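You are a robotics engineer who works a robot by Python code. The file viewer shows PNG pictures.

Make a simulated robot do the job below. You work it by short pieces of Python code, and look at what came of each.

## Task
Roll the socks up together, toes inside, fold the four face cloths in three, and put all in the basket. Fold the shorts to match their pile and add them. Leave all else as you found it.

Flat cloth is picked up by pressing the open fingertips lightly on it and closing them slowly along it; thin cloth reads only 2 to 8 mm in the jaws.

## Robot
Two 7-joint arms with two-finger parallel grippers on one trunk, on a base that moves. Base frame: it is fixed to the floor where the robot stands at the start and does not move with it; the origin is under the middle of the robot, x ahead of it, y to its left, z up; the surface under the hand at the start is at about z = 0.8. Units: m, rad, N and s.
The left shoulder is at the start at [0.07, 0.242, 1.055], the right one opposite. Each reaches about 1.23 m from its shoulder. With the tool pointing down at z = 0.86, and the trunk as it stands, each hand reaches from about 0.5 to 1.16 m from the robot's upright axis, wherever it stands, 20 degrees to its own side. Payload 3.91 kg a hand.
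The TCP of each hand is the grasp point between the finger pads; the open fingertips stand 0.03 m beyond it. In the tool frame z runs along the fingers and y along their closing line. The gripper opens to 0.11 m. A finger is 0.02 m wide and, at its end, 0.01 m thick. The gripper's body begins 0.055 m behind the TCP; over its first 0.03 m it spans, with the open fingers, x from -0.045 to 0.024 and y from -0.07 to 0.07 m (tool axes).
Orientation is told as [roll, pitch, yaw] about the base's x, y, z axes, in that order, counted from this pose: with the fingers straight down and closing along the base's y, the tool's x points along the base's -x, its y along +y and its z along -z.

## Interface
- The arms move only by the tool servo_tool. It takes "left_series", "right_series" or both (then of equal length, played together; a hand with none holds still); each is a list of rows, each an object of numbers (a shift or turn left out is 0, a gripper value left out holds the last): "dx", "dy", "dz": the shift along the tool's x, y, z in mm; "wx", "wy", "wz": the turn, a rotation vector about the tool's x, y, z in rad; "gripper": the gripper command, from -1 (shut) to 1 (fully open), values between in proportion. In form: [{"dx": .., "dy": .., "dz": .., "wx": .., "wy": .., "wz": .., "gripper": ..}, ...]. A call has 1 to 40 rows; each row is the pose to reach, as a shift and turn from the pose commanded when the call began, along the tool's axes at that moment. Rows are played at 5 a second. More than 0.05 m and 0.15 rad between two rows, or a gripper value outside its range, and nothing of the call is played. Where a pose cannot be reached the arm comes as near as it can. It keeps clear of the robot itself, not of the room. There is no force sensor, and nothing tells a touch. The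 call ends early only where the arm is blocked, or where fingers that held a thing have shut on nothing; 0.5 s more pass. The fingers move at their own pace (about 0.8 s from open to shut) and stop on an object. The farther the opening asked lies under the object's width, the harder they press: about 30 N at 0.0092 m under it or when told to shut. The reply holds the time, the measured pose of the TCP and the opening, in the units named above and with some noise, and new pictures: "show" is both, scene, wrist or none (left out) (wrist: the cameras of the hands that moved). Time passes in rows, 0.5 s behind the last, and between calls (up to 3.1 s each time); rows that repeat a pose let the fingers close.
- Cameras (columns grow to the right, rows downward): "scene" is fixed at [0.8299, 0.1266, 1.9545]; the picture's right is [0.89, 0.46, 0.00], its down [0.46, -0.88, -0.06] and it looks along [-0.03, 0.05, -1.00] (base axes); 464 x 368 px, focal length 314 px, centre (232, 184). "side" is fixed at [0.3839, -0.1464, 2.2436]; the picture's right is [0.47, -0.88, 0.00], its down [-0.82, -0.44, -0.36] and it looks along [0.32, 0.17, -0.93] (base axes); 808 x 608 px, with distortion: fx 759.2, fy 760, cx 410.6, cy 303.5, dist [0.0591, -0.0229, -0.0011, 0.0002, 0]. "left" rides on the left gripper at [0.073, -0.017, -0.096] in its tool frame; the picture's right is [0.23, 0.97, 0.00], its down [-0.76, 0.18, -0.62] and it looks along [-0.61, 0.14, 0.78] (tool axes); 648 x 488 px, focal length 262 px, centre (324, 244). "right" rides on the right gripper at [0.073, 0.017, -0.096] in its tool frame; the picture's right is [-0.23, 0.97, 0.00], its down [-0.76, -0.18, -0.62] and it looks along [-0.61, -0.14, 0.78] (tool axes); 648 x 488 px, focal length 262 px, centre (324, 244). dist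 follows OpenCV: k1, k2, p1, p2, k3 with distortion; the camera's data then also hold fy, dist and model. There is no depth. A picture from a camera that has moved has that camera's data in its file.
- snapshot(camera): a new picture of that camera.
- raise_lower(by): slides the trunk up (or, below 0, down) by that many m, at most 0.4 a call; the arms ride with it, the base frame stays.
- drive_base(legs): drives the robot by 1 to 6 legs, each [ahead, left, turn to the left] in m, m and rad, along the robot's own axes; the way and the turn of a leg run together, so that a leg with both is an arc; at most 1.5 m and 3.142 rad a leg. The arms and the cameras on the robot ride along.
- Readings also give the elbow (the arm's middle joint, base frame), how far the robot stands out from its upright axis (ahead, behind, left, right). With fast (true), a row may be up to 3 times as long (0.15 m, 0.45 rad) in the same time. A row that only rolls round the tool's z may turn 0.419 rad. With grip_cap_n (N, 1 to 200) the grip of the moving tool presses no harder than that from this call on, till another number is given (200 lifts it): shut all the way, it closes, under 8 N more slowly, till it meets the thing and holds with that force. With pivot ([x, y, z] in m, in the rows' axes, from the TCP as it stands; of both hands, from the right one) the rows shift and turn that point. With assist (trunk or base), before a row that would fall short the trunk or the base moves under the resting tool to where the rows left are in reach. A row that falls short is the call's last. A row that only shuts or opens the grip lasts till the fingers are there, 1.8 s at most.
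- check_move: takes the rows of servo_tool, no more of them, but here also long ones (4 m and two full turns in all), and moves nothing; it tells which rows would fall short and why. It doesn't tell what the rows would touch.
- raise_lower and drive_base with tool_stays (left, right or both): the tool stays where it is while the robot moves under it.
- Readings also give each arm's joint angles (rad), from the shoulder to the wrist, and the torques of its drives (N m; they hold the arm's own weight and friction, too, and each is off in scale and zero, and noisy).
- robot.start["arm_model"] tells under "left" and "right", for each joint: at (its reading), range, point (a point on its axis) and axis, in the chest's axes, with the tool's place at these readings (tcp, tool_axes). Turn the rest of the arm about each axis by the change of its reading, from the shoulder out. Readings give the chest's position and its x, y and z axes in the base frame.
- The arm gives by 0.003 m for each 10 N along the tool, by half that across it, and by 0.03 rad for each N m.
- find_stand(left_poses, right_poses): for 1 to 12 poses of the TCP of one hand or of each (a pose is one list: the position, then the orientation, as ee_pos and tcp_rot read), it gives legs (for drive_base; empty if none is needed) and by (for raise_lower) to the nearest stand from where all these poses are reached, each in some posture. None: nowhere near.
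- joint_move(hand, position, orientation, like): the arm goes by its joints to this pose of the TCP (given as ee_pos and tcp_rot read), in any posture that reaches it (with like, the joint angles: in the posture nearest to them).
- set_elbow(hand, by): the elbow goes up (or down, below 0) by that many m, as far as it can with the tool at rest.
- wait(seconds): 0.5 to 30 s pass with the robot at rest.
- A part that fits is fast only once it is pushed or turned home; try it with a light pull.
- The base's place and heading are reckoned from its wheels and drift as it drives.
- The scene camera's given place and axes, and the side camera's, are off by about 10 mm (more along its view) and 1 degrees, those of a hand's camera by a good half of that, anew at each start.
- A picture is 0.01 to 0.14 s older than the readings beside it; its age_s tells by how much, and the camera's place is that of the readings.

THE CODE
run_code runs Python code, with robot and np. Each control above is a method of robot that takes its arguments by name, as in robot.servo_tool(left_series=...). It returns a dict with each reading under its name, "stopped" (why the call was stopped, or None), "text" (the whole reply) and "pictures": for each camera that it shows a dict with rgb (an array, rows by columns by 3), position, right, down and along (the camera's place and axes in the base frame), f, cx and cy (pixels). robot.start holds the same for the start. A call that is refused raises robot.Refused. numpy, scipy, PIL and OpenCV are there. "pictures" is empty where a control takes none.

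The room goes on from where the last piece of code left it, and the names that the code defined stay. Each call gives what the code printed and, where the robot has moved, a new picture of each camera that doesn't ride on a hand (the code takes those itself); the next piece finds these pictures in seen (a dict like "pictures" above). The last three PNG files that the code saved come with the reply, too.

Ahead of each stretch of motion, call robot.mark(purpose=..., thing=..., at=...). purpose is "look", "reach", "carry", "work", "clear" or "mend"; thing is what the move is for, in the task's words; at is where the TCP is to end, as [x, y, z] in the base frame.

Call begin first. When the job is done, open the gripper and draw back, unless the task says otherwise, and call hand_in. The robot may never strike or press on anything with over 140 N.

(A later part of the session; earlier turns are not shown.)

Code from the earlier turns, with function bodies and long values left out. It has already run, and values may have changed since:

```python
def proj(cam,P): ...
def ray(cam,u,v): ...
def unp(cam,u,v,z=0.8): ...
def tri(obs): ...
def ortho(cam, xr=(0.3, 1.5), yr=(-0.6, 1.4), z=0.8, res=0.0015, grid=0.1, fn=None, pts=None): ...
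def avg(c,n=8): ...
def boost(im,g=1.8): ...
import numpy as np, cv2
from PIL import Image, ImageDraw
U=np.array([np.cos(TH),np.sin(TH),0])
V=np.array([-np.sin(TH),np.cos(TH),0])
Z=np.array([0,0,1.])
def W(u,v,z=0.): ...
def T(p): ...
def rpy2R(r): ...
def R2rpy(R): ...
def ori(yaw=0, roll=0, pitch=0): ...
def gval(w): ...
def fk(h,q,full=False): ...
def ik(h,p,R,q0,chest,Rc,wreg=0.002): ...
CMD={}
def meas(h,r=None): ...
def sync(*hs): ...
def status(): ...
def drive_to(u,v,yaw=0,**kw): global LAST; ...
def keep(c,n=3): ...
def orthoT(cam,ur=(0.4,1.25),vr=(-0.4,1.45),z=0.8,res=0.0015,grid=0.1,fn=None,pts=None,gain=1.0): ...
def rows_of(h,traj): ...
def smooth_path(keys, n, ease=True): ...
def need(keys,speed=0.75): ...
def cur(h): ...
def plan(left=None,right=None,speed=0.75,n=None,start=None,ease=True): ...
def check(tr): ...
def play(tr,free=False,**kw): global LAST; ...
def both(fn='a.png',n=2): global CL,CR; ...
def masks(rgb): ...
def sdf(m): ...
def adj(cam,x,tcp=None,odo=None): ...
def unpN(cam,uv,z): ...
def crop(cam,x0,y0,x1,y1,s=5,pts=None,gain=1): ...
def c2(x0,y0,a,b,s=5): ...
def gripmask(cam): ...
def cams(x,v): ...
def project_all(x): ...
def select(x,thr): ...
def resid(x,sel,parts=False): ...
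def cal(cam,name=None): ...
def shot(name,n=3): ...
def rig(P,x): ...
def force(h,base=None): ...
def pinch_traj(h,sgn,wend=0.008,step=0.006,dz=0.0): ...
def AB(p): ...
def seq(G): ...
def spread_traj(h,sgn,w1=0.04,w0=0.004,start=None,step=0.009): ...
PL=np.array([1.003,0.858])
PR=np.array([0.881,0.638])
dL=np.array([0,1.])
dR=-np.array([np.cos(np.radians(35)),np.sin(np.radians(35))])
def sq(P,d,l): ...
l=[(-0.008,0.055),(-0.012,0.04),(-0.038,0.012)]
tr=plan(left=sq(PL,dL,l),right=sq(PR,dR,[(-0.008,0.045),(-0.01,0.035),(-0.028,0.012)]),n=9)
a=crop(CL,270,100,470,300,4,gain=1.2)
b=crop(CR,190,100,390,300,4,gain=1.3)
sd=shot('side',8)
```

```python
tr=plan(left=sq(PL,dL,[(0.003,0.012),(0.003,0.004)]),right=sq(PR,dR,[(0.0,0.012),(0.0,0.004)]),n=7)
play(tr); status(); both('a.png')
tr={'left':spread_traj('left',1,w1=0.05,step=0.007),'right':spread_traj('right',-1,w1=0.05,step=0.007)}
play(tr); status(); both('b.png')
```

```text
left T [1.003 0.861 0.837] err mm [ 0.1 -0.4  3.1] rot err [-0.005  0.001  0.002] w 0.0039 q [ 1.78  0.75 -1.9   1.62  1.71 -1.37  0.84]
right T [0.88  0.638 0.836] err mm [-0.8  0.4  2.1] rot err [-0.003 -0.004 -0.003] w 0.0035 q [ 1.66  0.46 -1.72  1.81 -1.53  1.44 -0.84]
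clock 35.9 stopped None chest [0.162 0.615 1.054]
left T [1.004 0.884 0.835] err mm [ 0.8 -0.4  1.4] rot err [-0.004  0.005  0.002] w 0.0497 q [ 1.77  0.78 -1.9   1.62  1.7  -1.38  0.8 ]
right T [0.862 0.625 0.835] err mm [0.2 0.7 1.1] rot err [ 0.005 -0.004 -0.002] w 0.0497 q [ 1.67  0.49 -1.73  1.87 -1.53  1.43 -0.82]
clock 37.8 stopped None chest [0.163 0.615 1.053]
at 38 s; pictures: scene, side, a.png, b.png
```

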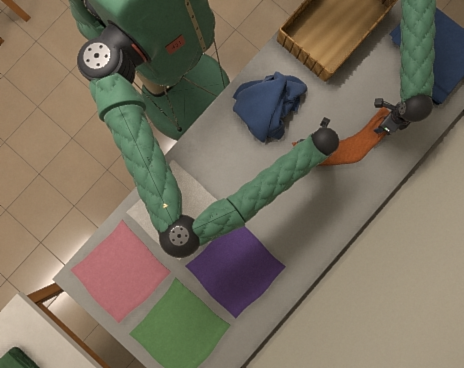

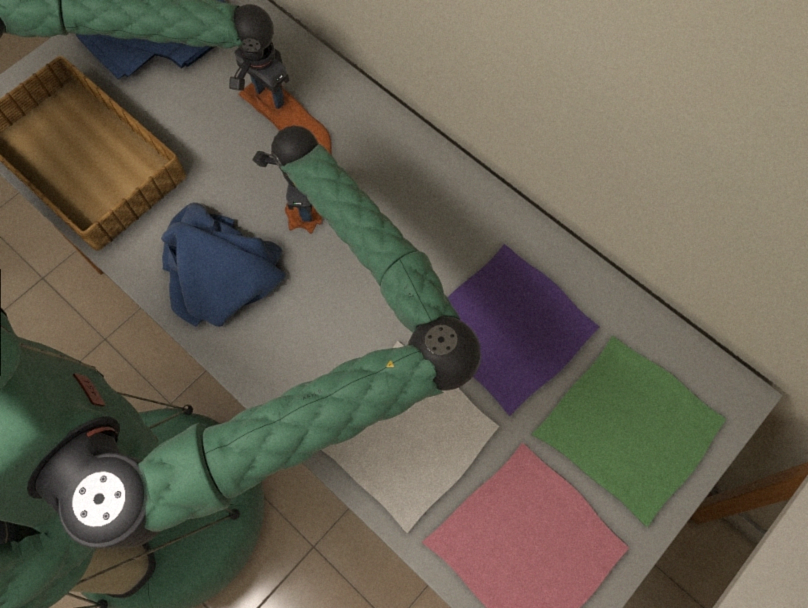

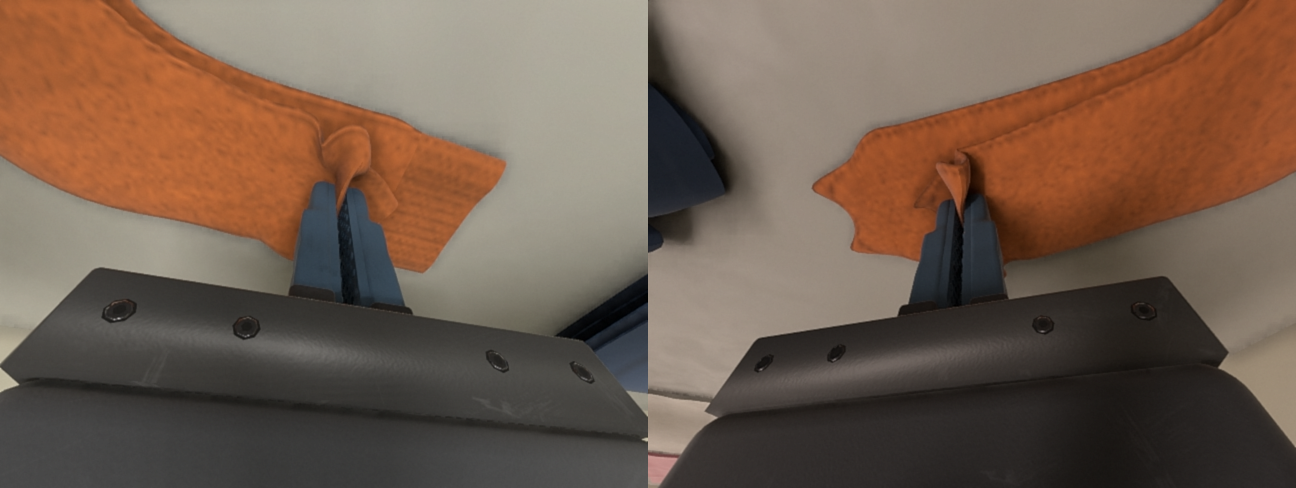

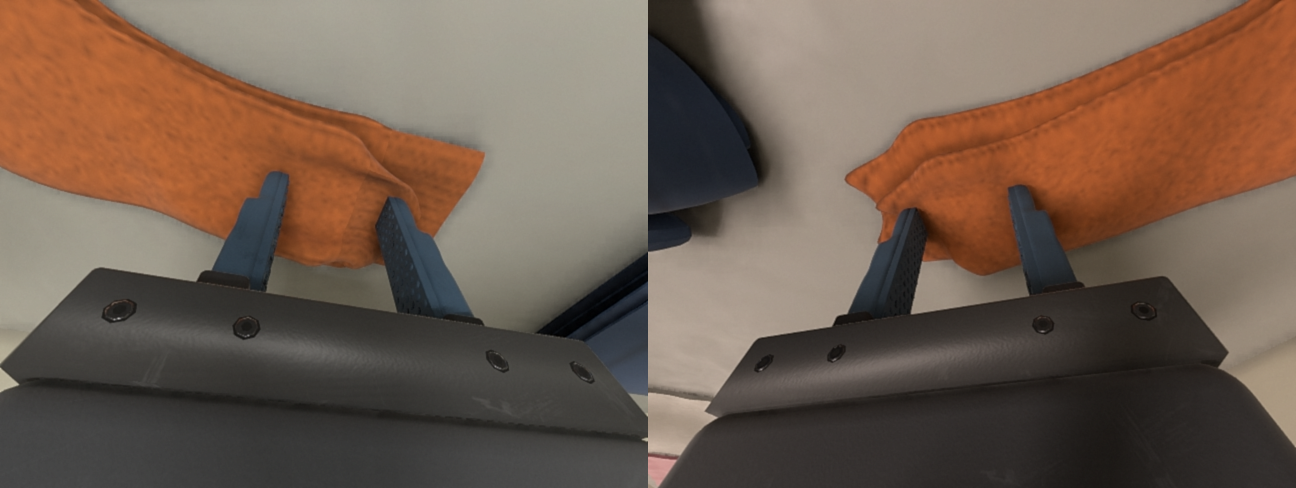

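```python
robot.mark(purpose='reach',thing='socks',at=W(0.83,0.615,0.835).tolist())
pl,pr=CMD['left'][0],CMD['right'][0]
tr=plan(left=[(pl+Z*0.04,None,0.05)],right=[(pr+Z*0.04,None,0.05)],n=2)
tr=plan(left=[(W(0.96,0.83,0.92),ori(-15),0.045)],right=[(W(0.82,0.45,0.96),ori(-35),0.045)],start=tr,n=6,ease=False)
tr=plan(left=[(W(0.835,0.625,0.90),ori(-55),0.04)],right=[(W(0.74,0.2,1.0),ori(0),0.04)],start=tr,n=8)
check(tr); play(tr,free=True)
CL=shot('left',4); Image.fromarray(CL['rgb']).save('a.png')
orthoT(CL,(0.76,1.08),(0.55,0.95),z=0.805,res=0.0004,grid=0.02,fn='b.png')
orthoT(shot('side',6),(0.76,1.08),(0.55,0.95),z=0.805,res=0.0004,grid=0.02,fn='c.png',gain=1.3)
```

```text
every row is in reach
left T [0.836 0.625 0.901] err mm [ 0.6 -0.2  0.6] rot err [ 0.001  0.006 -0.   ] w 0.0409 q [ 1.82  0.55 -1.78  1.94  1.74 -1.42  0.41]
right T [0.74  0.199 1.   ] err mm [-0.2 -0.9 -0.5] rot err [ 0.     0.002 -0.005] w 0.0406 q [ 1.86  1.32 -1.59  2.17 -1.37  1.74 -2.28]
clock 42.2 stopped None chest [0.161 0.611 1.055]
at 42 s; pictures: scene, side, a.png, b.png, c.png
```

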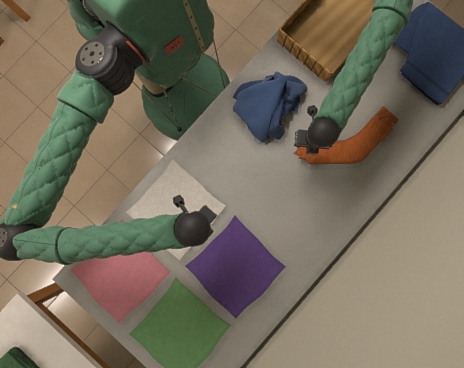

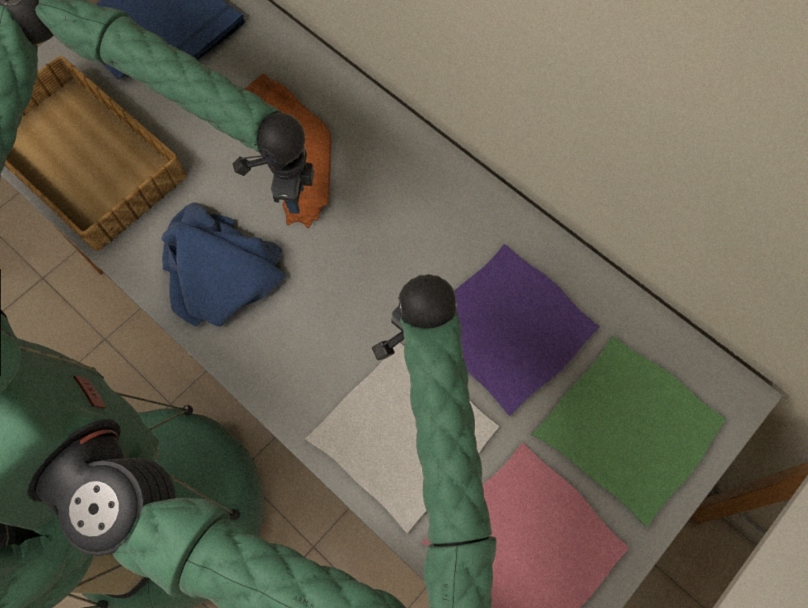

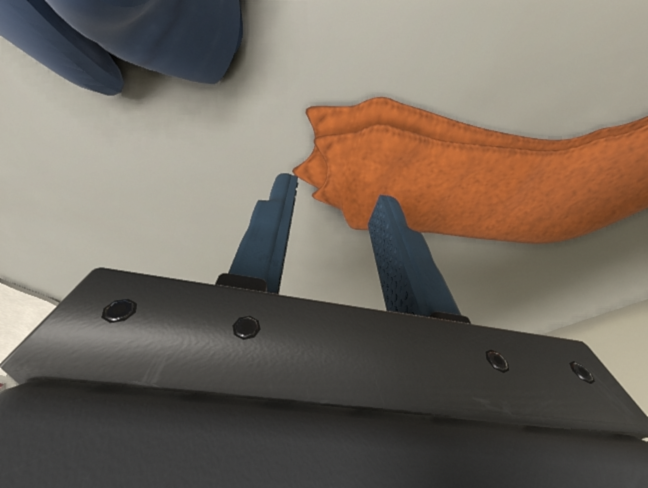

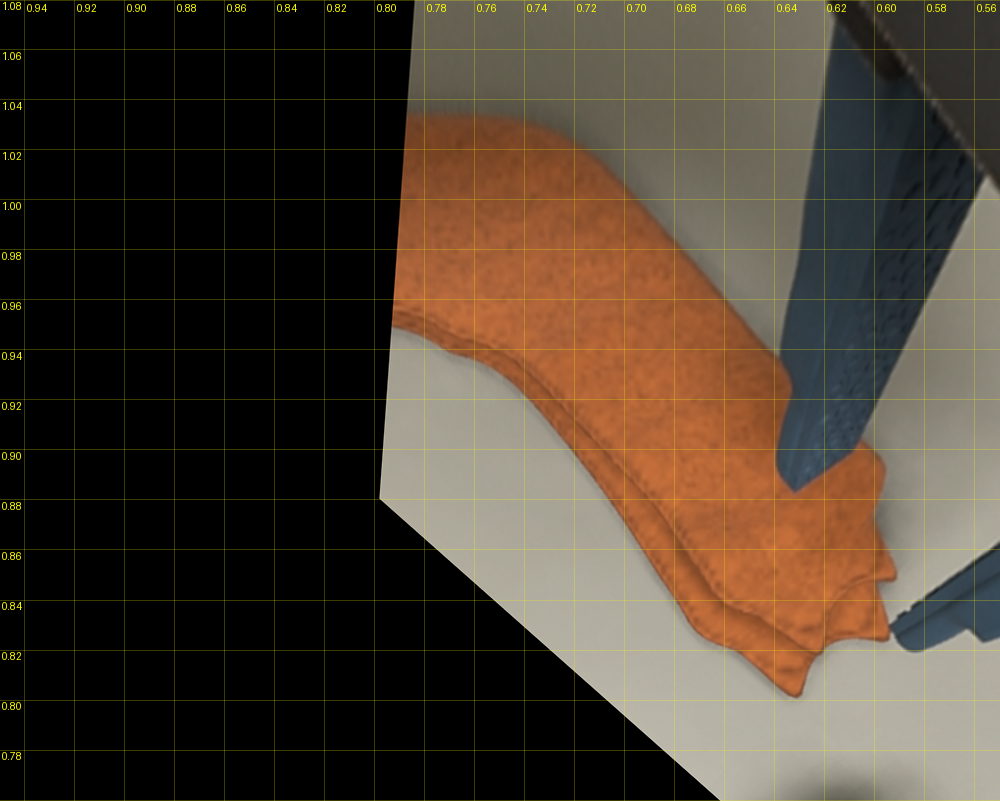

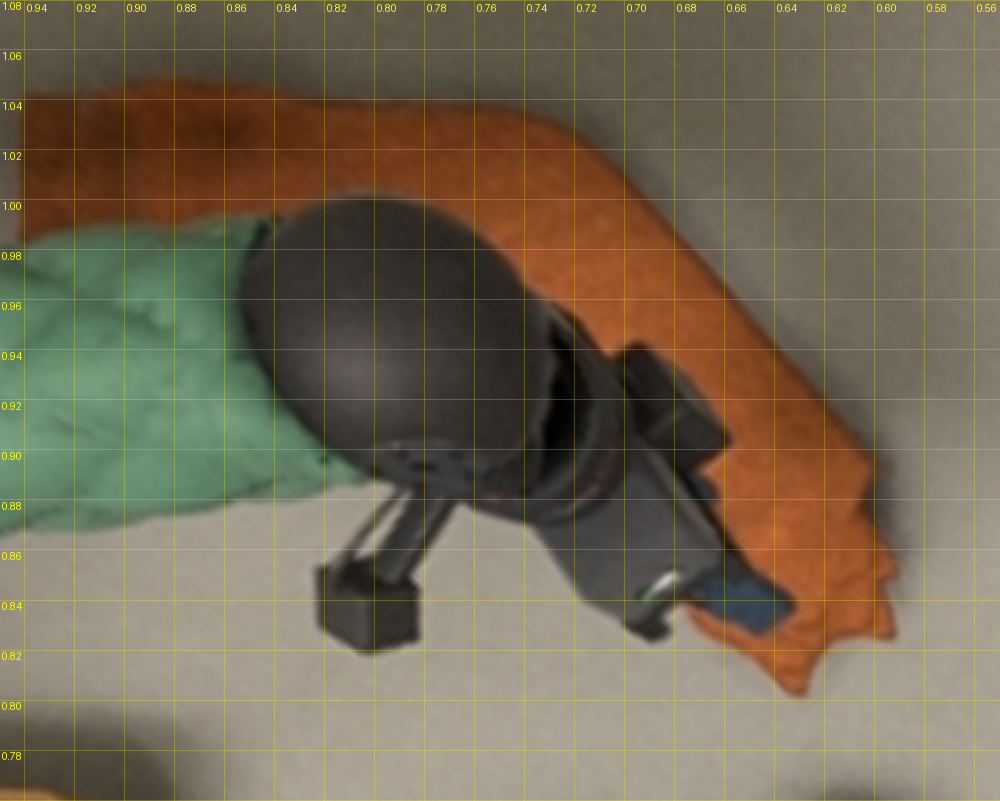

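```python
ZT=0.800
def tp(uv,h,R,y=0.,z=0.03): return W(uv[0],uv[1],ZT+h)-R@np.array([0,y,z])
def dirv(a): return np.array([np.cos(np.radians(a)),np.sin(np.radians(a))])
O=np.array([0.827,0.610]); AF=39; dF=dirv(AF)
Rp=ori(AF-90,7)
w0=0.04; pf=O+dF*0.035   # inner face of the front finger
robot.mark(purpose='reach',thing='socks',at=tp(pf,0.004,Rp,w0/2).tolist())
tr=plan(left=[(tp(pf,0.02,Rp,w0/2),Rp,w0),(tp(pf,0.0035,Rp,w0/2),Rp,w0)],n=5)
play(tr); status()
ws=[0.034,0.028,0.022,0.016,0.0,0.0,0.0]
tr={'left':[(tp(pf,0.0035,Rp,max(w,0.008)/2),Rp,w) for w in ws]}
play(tr); status()
CL=shot('left',4); crop(CL,200,60,520,300,3,gain=1.1).save('a.png')
```

```text
left T [0.835 0.617 0.834] err mm [-0.5 -0.   3.6] rot err [-0.006  0.001 -0.   ] w 0.0405 q [ 1.79  0.5  -1.87  1.97  1.56 -1.37  0.57]
right T [0.739 0.199 1.   ] err mm [-0.6  0.3  0.4] rot err [-0.    -0.002 -0.   ] w 0.0406 q [ 1.86  1.32 -1.59  2.17 -1.37  1.74 -2.28]
clock 43.6 stopped None chest [0.16  0.611 1.054]
left T [0.848 0.627 0.834] err mm [-0.1 -0.4  1.2] rot err [ 0.002  0.001 -0.   ] w 0.0024 q [ 1.78  0.51 -1.87  1.95  1.56 -1.38  0.54]
right T [0.74  0.199 0.999] err mm [-0.1 -0.1 -0.1] rot err [0. 0. 0.] w 0.0406 q [ 1.86  1.32 -1.59  2.16 -1.37  1.74 -2.28]
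clock 45.1 stopped None chest [0.16  0.611 1.053]
at 45 s; pictures: scene, side, a.png
```

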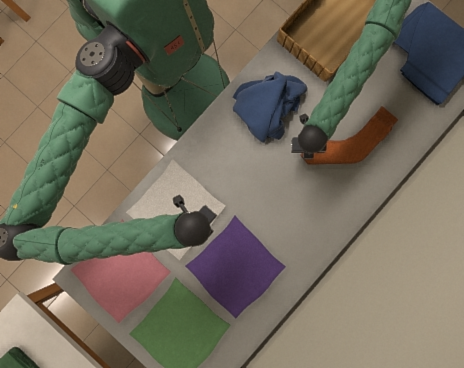

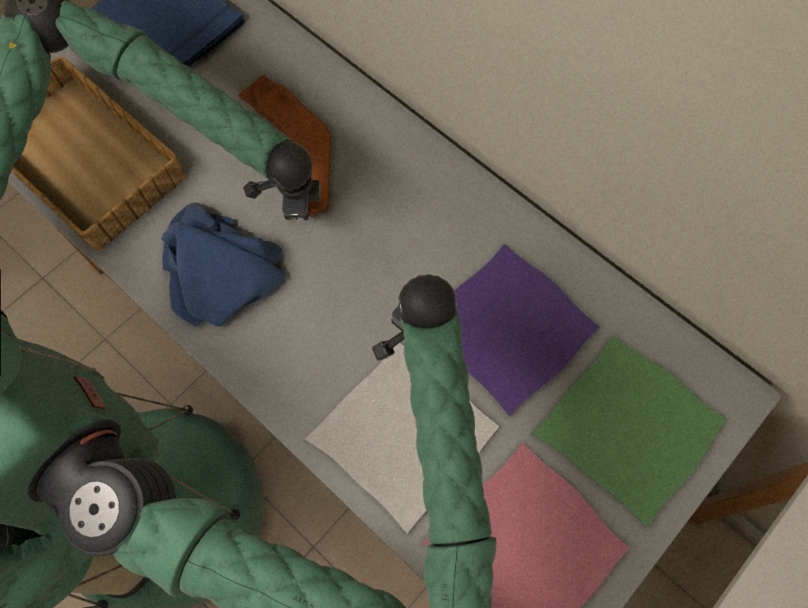

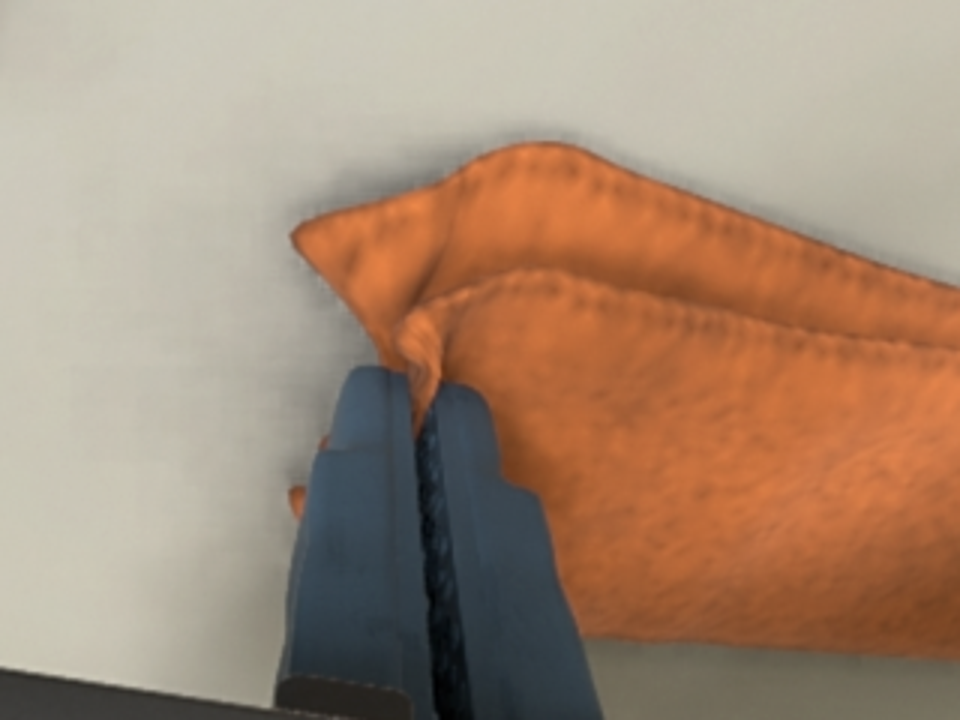

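```python
orthoT(CL,(0.78,0.96),(0.56,0.78),z=0.803,res=0.0002,grid=0.02,fn='a.png')
orthoT(shot('side',6),(0.76,1.08),(0.55,0.98),z=0.805,res=0.0004,grid=0.02,fn='c.png',gain=1.3)
```

```text
at 45 s; pictures: a.png, c.png
```

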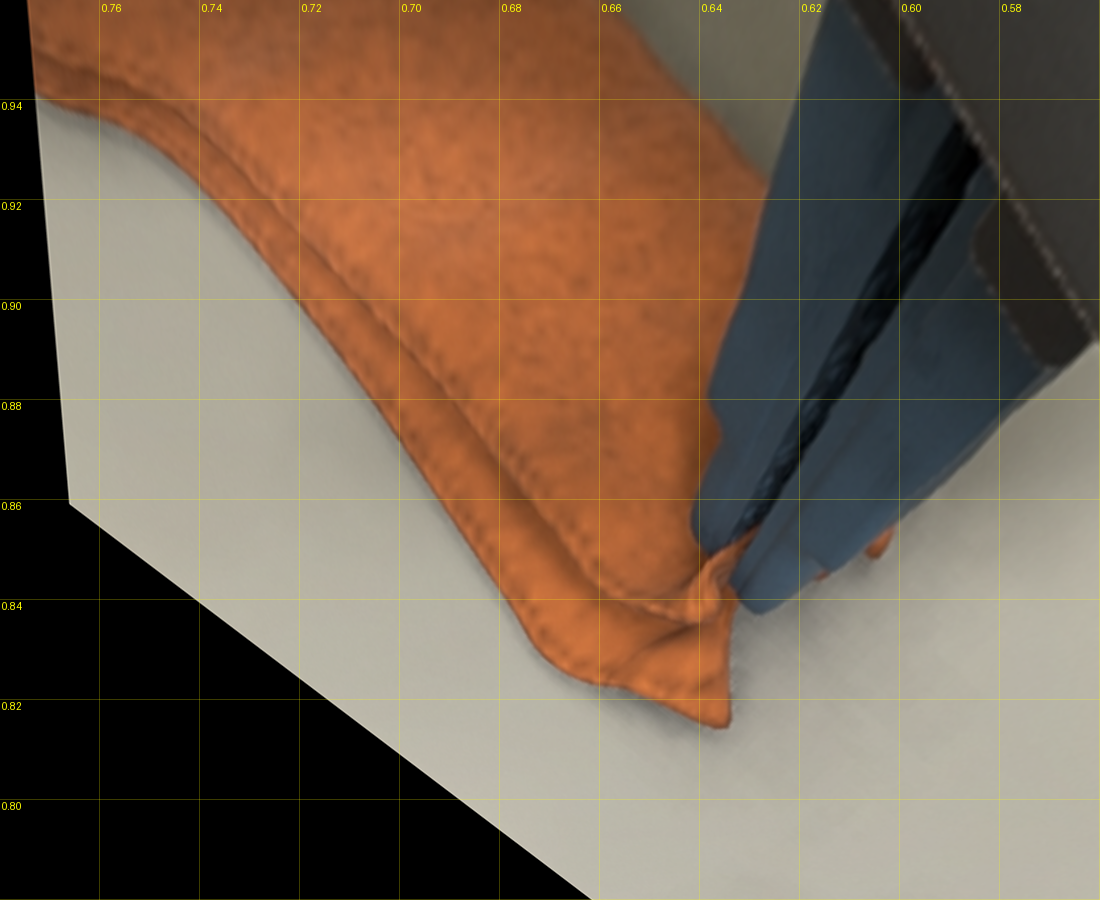

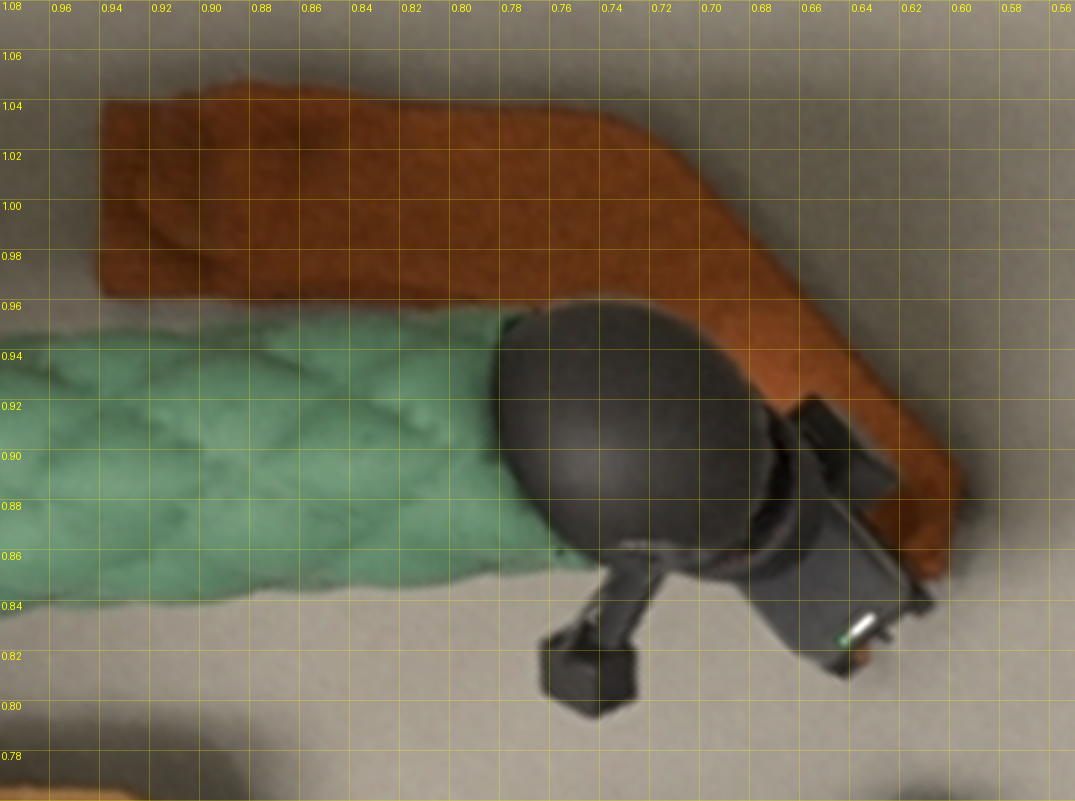

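```python
robot.mark(purpose='work',thing='socks',at=W(*(O+dF*0.09),0.84).tolist())
def key(s,h,roll,w=None,a=None,o=None,y=0.):
    a=AF if a is None else a; o=O if o is None else o
    R=ori(a-90,roll); return (tp(o+dirv(a)*s,h,R,y),R,w)
tr=plan(left=[key(0.036,0.022,0),key(0.05,0.036,-15)],n=4)
play(tr); status()
CL=shot('left',4); crop(CL,200,60,520,300,3,gain=1.1).save('a.png')
```

```text
left T [0.872 0.646 0.866] err mm [-0.  -0.3  0.8] rot err [-0.002 -0.001 -0.   ] w 0.0024 q [ 1.7   0.6  -1.74  1.81  1.9  -1.37  0.27]
right T [0.74  0.199 0.999] err mm [ 0.   0.  -0.7] rot err [0. 0. 0.] w 0.0406 q [ 1.86  1.32 -1.59  2.17 -1.37  1.74 -2.28]
clock 46.3 stopped None chest [0.161 0.611 1.055]
at 46 s; pictures: scene, side, a.png
```

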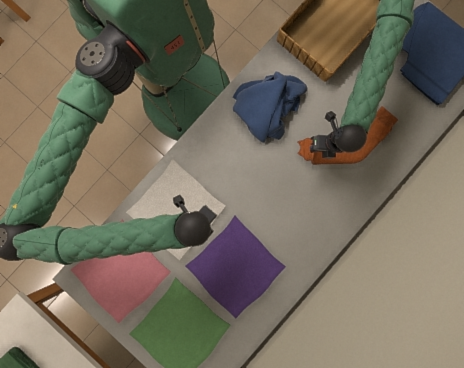

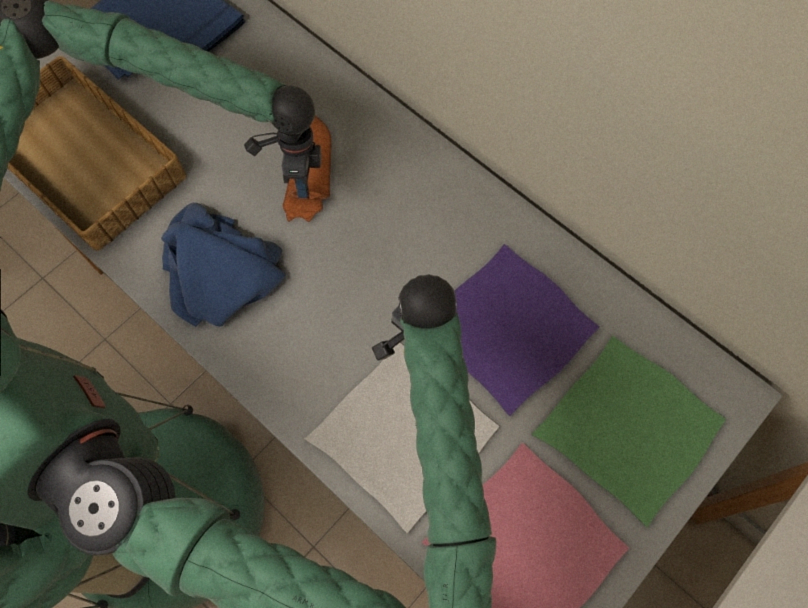

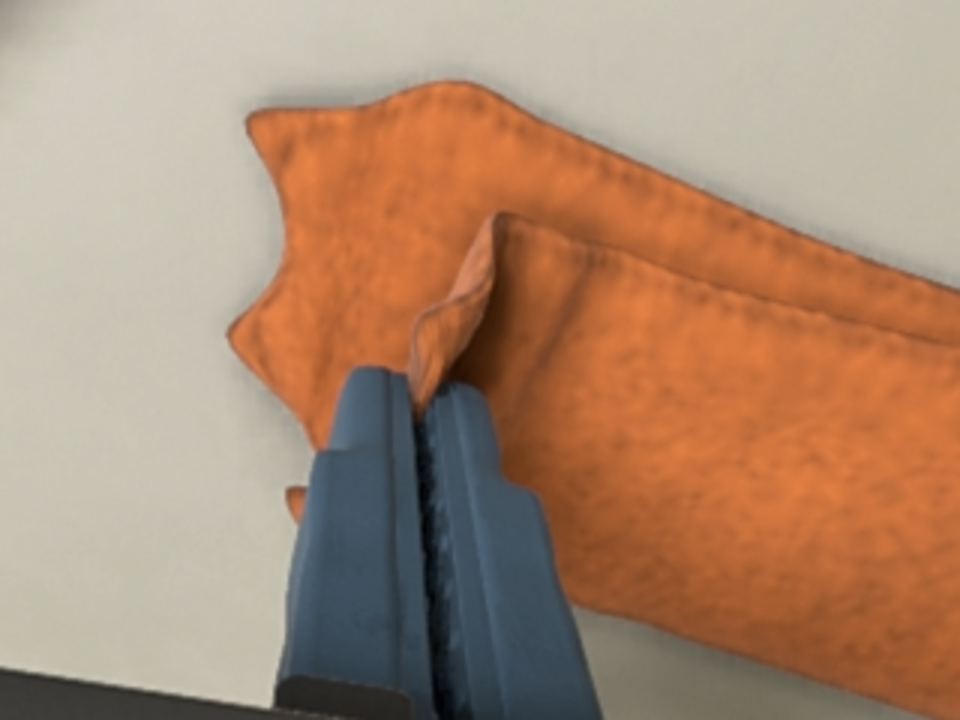

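```python
robot.mark(purpose='mend',thing='socks',at=W(*(O+dF*0.03),0.84).tolist())
tr=plan(left=[key(0.034,0.028,10),key(0.028,0.013,30)],n=7)
p,R,w=tr['left'][-1]; tr['left']+=[(p,R,0.015)]
tr=plan(left=[key(0.02,0.022,25,0.03),key(0.025,0.03,4,0.05)],start=tr,n=5)
play(tr,free=True)
CL=shot('left',4); crop(CL,200,60,520,300,3,gain=1.1).save('a.png')
orthoT(CL,(0.78,0.96),(0.56,0.78),z=0.804,res=0.0002,grid=0.02,fn='b.png',pts=[O+dF*s for s in (0,0.02,0.04,0.06)])
```

```text
left T [0.845 0.625 0.86 ] err mm [0.2 0.7 0.1] rot err [ 0.002 -0.005 -0.   ] w 0.0502 q [ 1.81  0.52 -1.85  1.95  1.63 -1.38  0.51]
right T [0.74  0.199 0.999] err mm [ 0.   0.2 -0.8] rot err [0. 0. 0.] w 0.0406 q [ 1.86  1.32 -1.59  2.17 -1.37  1.74 -2.28]
clock 50.1 stopped None chest [0.161 0.611 1.054]
at 50 s; pictures: scene, side, a.png, b.png
```

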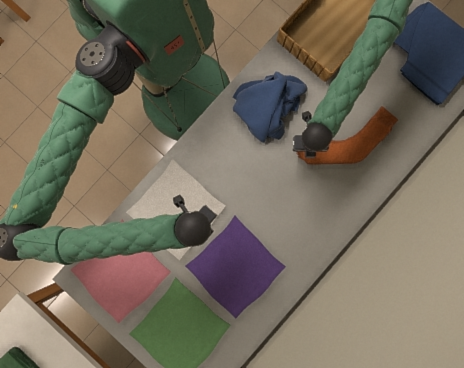

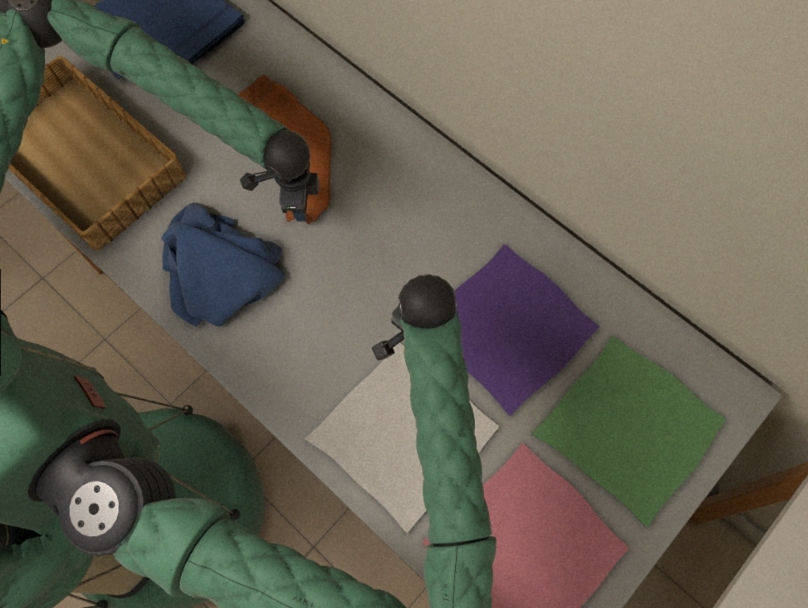

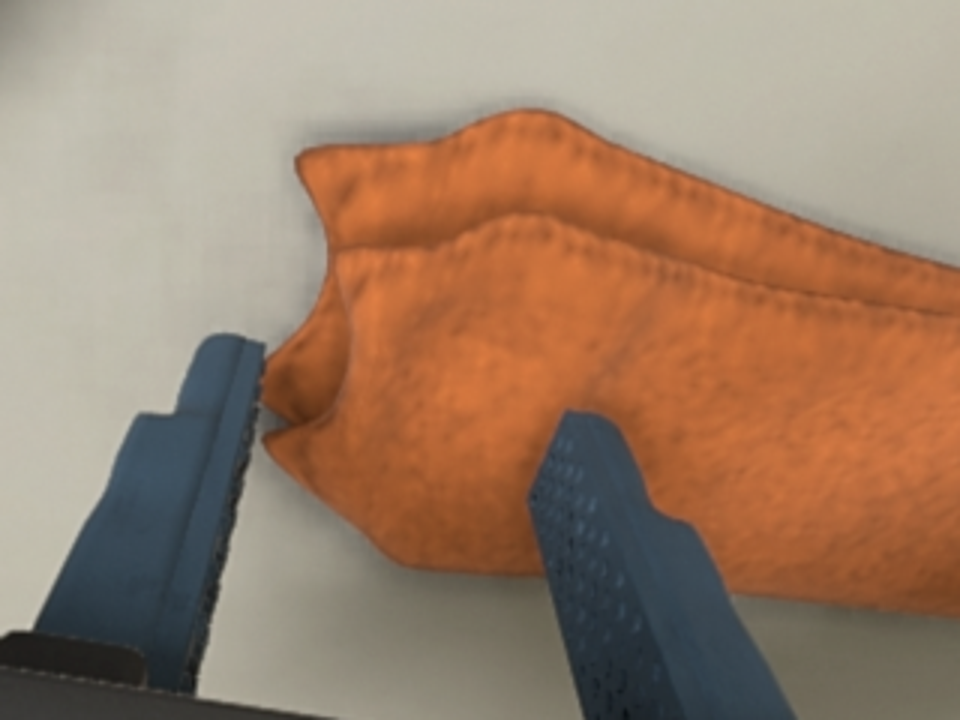

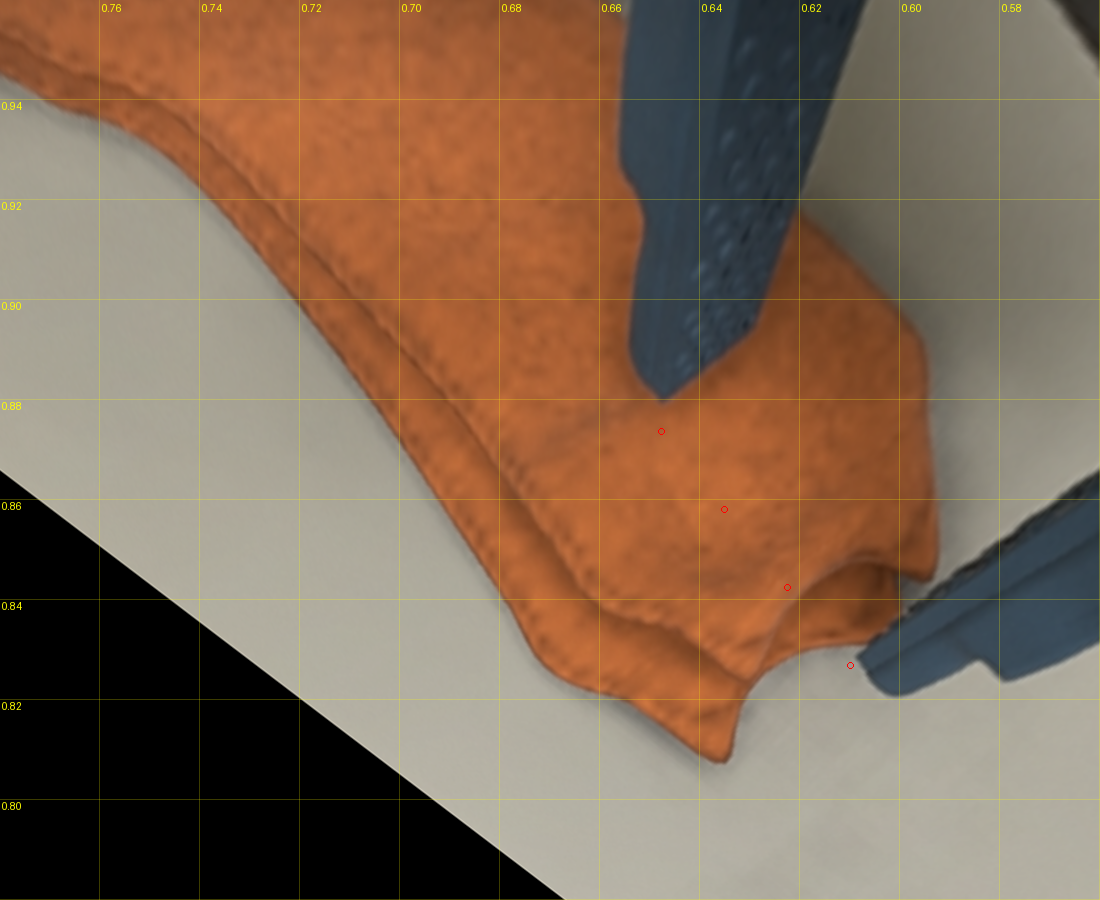

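```python
def tilt_for(w,dh,cap=7): return min(cap,np.degrees(np.arcsin(dh/(w+0.005))))
w0=0.048; sfr=0.063
def kp(w,h=0.003): return key(sfr,h,tilt_for(max(w,0.008),0.0023,5),w,y=max(w,0.008)/2)
tr=plan(left=[kp(w0,0.015),kp(w0)],n=4); play(tr); status()
tr={'left':[kp(w) for w in [0.042,0.036,0.03,0.024,0.018,0.012,0,0,0]]}
play(tr); status()
CL=shot('left',4); crop(CL,200,60,520,300,3,gain=1.1).save('a.png')
robot.mark(purpose='work',thing='socks',at=W(*(O+dF*0.09),0.84).tolist())
tr=plan(left=[key(0.06,0.018,-3),key(0.068,0.028,-20)],n=4)
play(tr); status()
CL=shot('left',4); crop(CL,200,60,520,300,3,gain=1.1).save('b.png')
```

```text
left T [0.856 0.633 0.834] err mm [-0.3 -0.8  2. ] rot err [ 0.002  0.    -0.   ] w 0.0472 q [ 1.77  0.53 -1.85  1.92  1.62 -1.36  0.47]
right T [0.74  0.199 0.999] err mm [-0.2 -0.1 -0.7] rot err [0. 0. 0.] w 0.0406 q [ 1.86  1.32 -1.59  2.17 -1.37  1.74 -2.28]
clock 51.2 stopped None chest [0.161 0.611 1.054]
left T [0.871 0.645 0.834] err mm [-0.4 -0.4  1.4] rot err [-0.     0.006 -0.005] w 0.0066 q [ 1.78  0.54 -1.88  1.9   1.6  -1.36  0.45]
right T [0.74  0.199 0.999] err mm [-0.1 -0.  -0.7] rot err [0. 0. 0.] w 0.0406 q [ 1.86  1.32 -1.59  2.17 -1.37  1.74 -2.28]
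clock 53.2 stopped None chest [0.16  0.611 1.054]
left T [0.888 0.659 0.857] err mm [ 0.4 -0.5  0.4] rot err [-0.003  0.001 -0.004] w 0.0062 q [ 1.68  0.61 -1.74  1.75  1.98 -1.37  0.18]
right T [0.74  0.199 0.999] err mm [-0.1 -0.  -0.6] rot err [0. 0. 0.] w 0.0406 q [ 1.86  1.32 -1.59  2.17 -1.37  1.74 -2.28]
clock 54.5 stopped None chest [0.161 0.611 1.053]
at 54 s; pictures: scene, side, a.png, b.png
```

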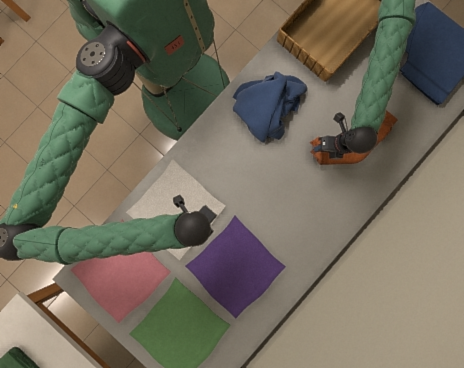

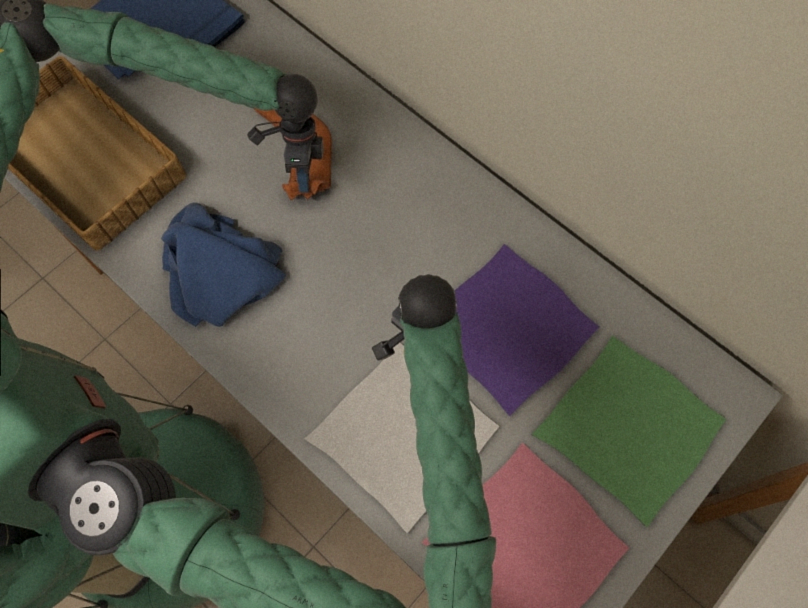

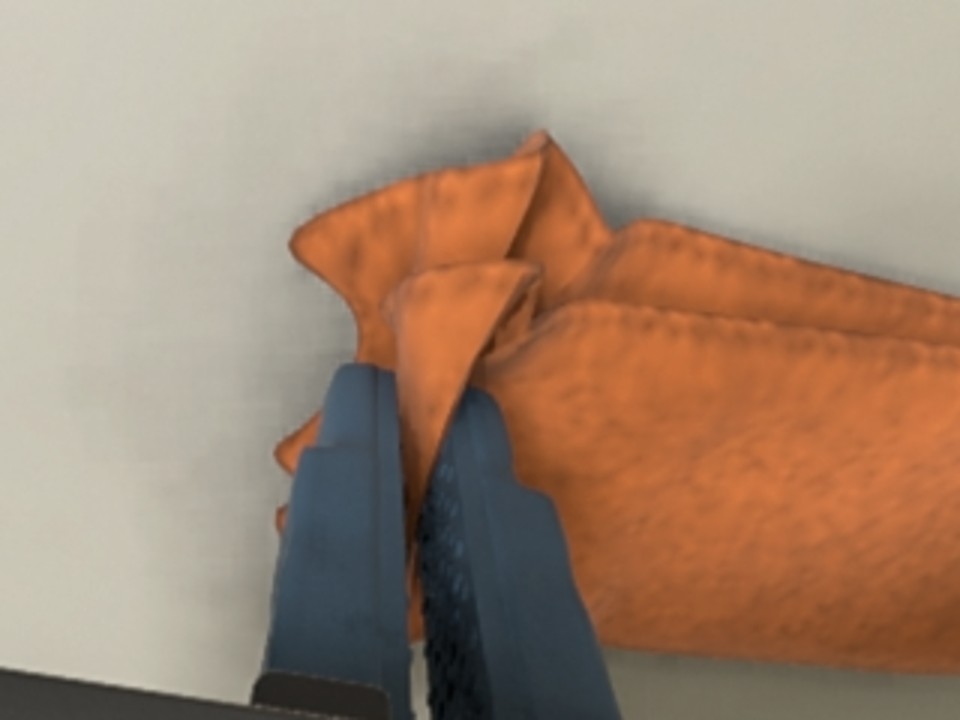

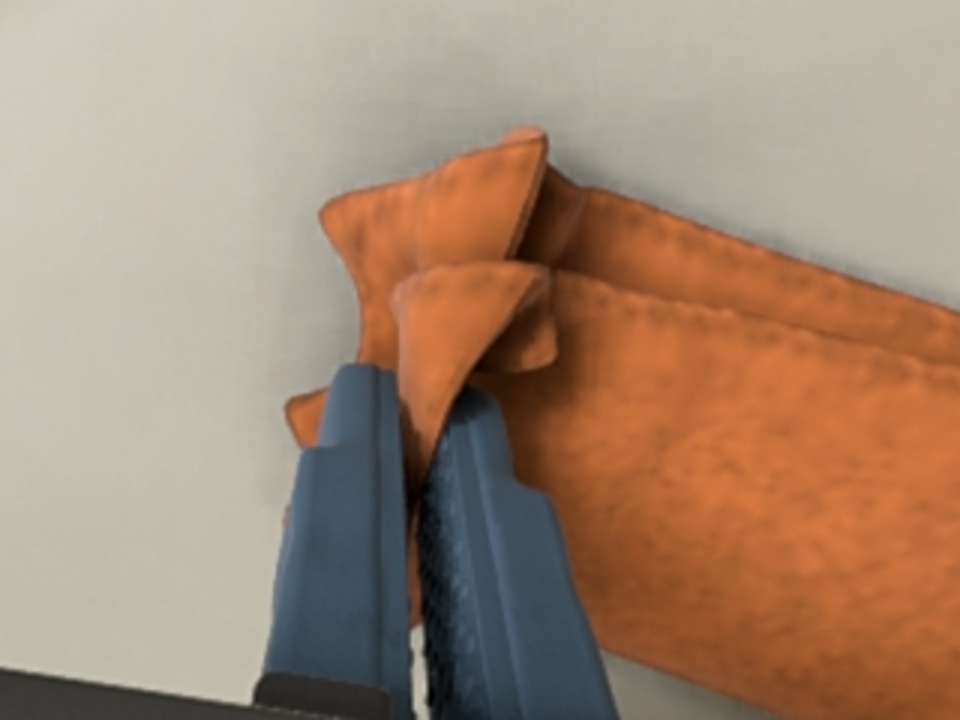

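```python
tr=plan(left=[key(0.085,0.028,-38),key(0.098,0.017,-50)],n=5)
check(tr); play(tr); status()
CL=shot('left',4); crop(CL,180,60,500,300,3,gain=1.1).save('a.png')
p,R,_=cur('left')
tr={'left':[(p-R[:,1]*0.006,R,0.02),(p-R[:,1]*0.006,R,0.02)]}
tr=plan(left=[(p-R[:,1]*0.006-R[:,2]*0.03,R,0.025),key(0.10,0.055,-10,0.05)],start=tr,n=8)
play(tr,free=True)
CL=shot('left',4); crop(CL,160,30,480,270,3,gain=1.1).save('b.png')
```

```text
every row is in reach
left T [0.921 0.686 0.836] err mm [-0.1 -0.3  0.1] rot err [-0.005  0.004 -0.003] w 0.0053 q [ 1.49  0.62 -1.61  1.5   2.38 -1.51 -0.09]
right T [0.739 0.199 0.999] err mm [-0.4 -0.1 -0.4] rot err [0. 0. 0.] w 0.0406 q [ 1.86  1.33 -1.59  2.17 -1.37  1.74 -2.28]
clock 56.0 stopped None chest [0.161 0.612 1.054]
left T [0.909 0.676 0.885] err mm [-0.   0.1  0.2] rot err [-0.003  0.006 -0.002] w 0.0508 q [ 1.74  0.61 -1.76  1.76  1.87 -1.41  0.22]
right T [0.74  0.199 0.999] err mm [-0.1 -0.  -0.7] rot err [0. 0. 0.] w 0.0406 q [ 1.85  1.32 -1.59  2.17 -1.37  1.74 -2.28]
clock 59.0 stopped None chest [0.161 0.611 1.054]
at 59 s; pictures: scene, side, a.png, b.png
```

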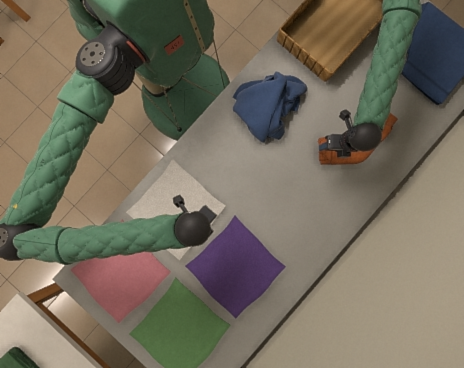

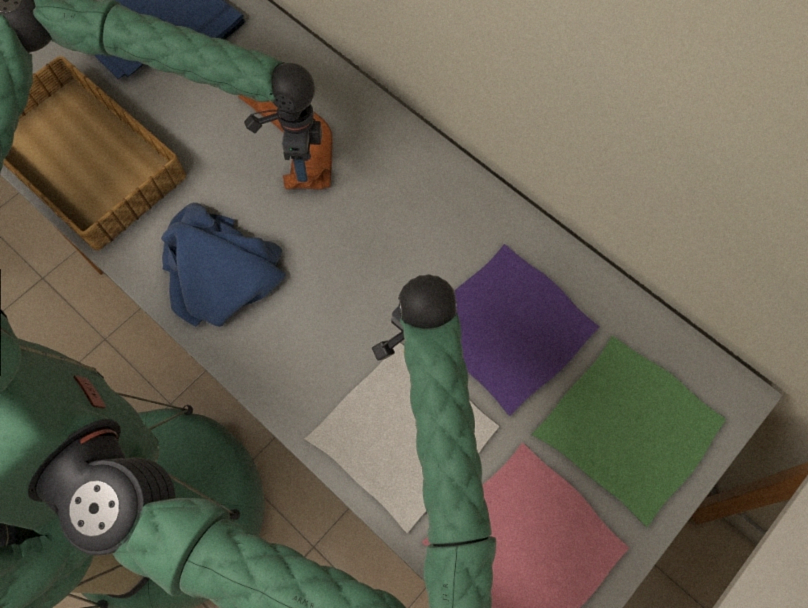

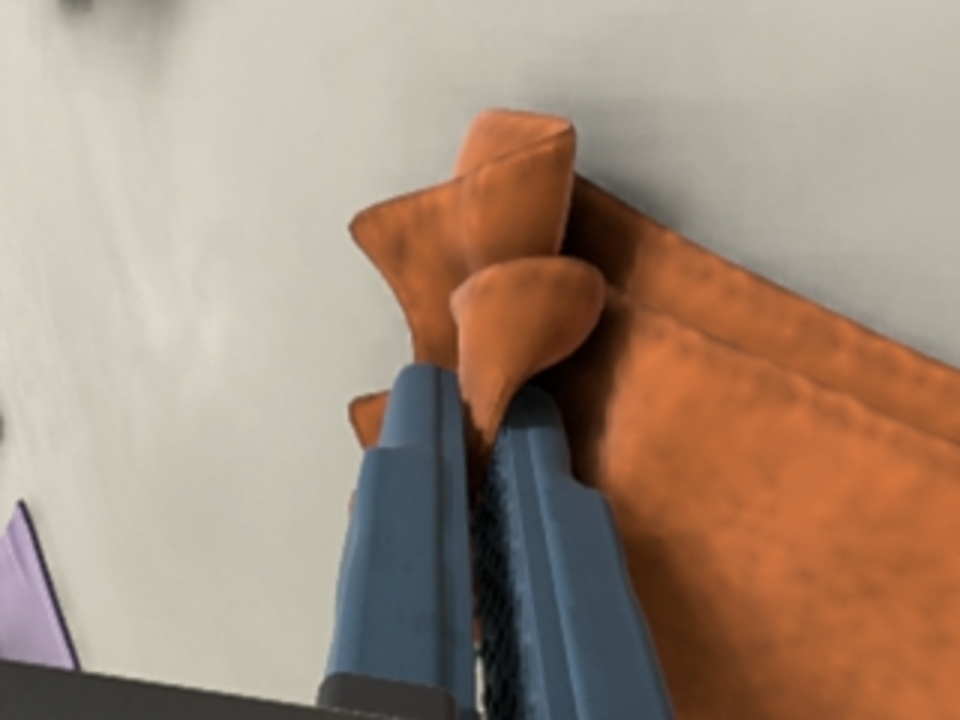

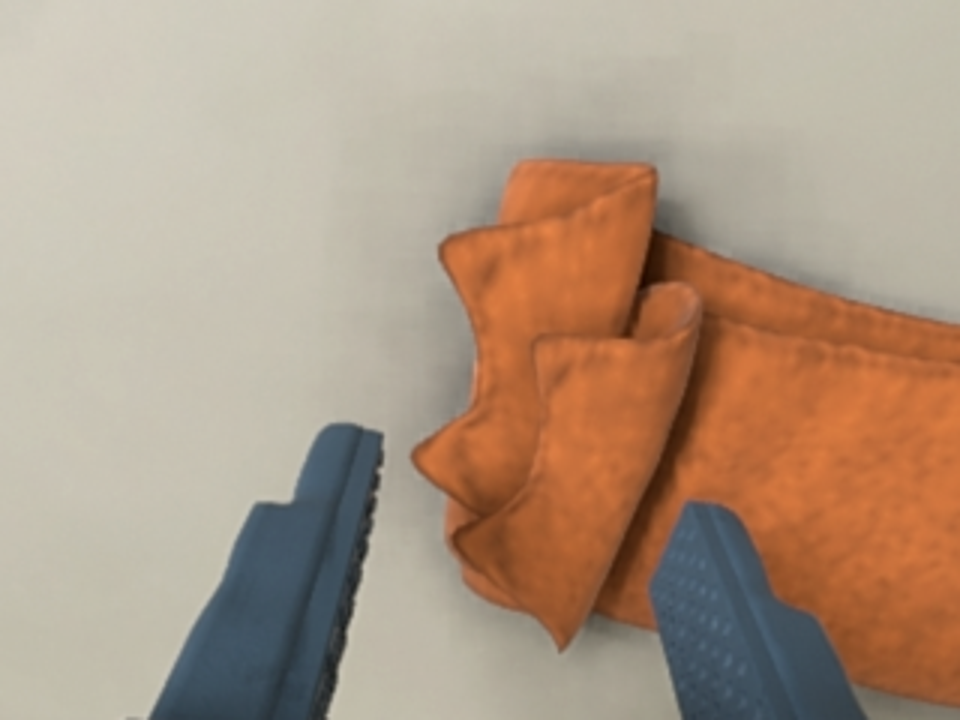

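```python
sd=shot('side',8)
def strip(cam,o,a,srange=(0.0,0.25),lat=0.08,z=0.815,res=0.00025,gain=1.2,grid=0.02):
    # picture: right = along rolling direction, up = to the left of it
    ss=np.arange(srange[0],srange[1],res); ls=np.arange(lat,-lat,-res); L,Sg=np.meshgrid(ls,ss,indexing='ij')
    d=dirv(a);n=dirv(a+90); uv=o+Sg[...,None]*d+L[...,None]*n
    P=uv[...,:1]*U+uv[...,1:]*V+z*Z; q=proj(cam,P).astype(np.float32)
    out=cv2.remap(cam['rgb'],q[...,0],q[...,1],cv2.INTER_CUBIC); im=Image.fromarray(np.clip(out*float(gain),0,255).astype(np.uint8)); dr=ImageDraw.Draw(im,'RGBA')
    for s in np.arange(np.ceil(srange[0]/grid-1e-6)*grid,srange[1],grid):
        c=(s-srange[0])/res; dr.line([(c,0),(c,im.height)],fill=(255,255,0,70)); dr.text((c+2,2),f'{s:.2f}',fill=(255,255,0,255))
    for l in np.arange(-np.floor(lat/grid)*grid,lat,grid):
        r=(lat-l)/res; dr.line([(0,r),(im.width,r)],fill=(255,255,0,70)); dr.text((2,r),f'{l:.2f}',fill=(255,255,0,255))
    return im
def vs(*ims): return Image.fromarray(np.vstack([np.array(i) for i in ims]))
def hs(*ims): return Image.fromarray(np.hstack([np.array(i) for i in ims]))
vs(strip(CL,O,AF),strip(sd,O,AF)).save('a.png')
crop(sd,265,140,355,210,10,gain=1.3).save('b.png')
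```

```text
at 59 s; pictures: a.png, b.png
```

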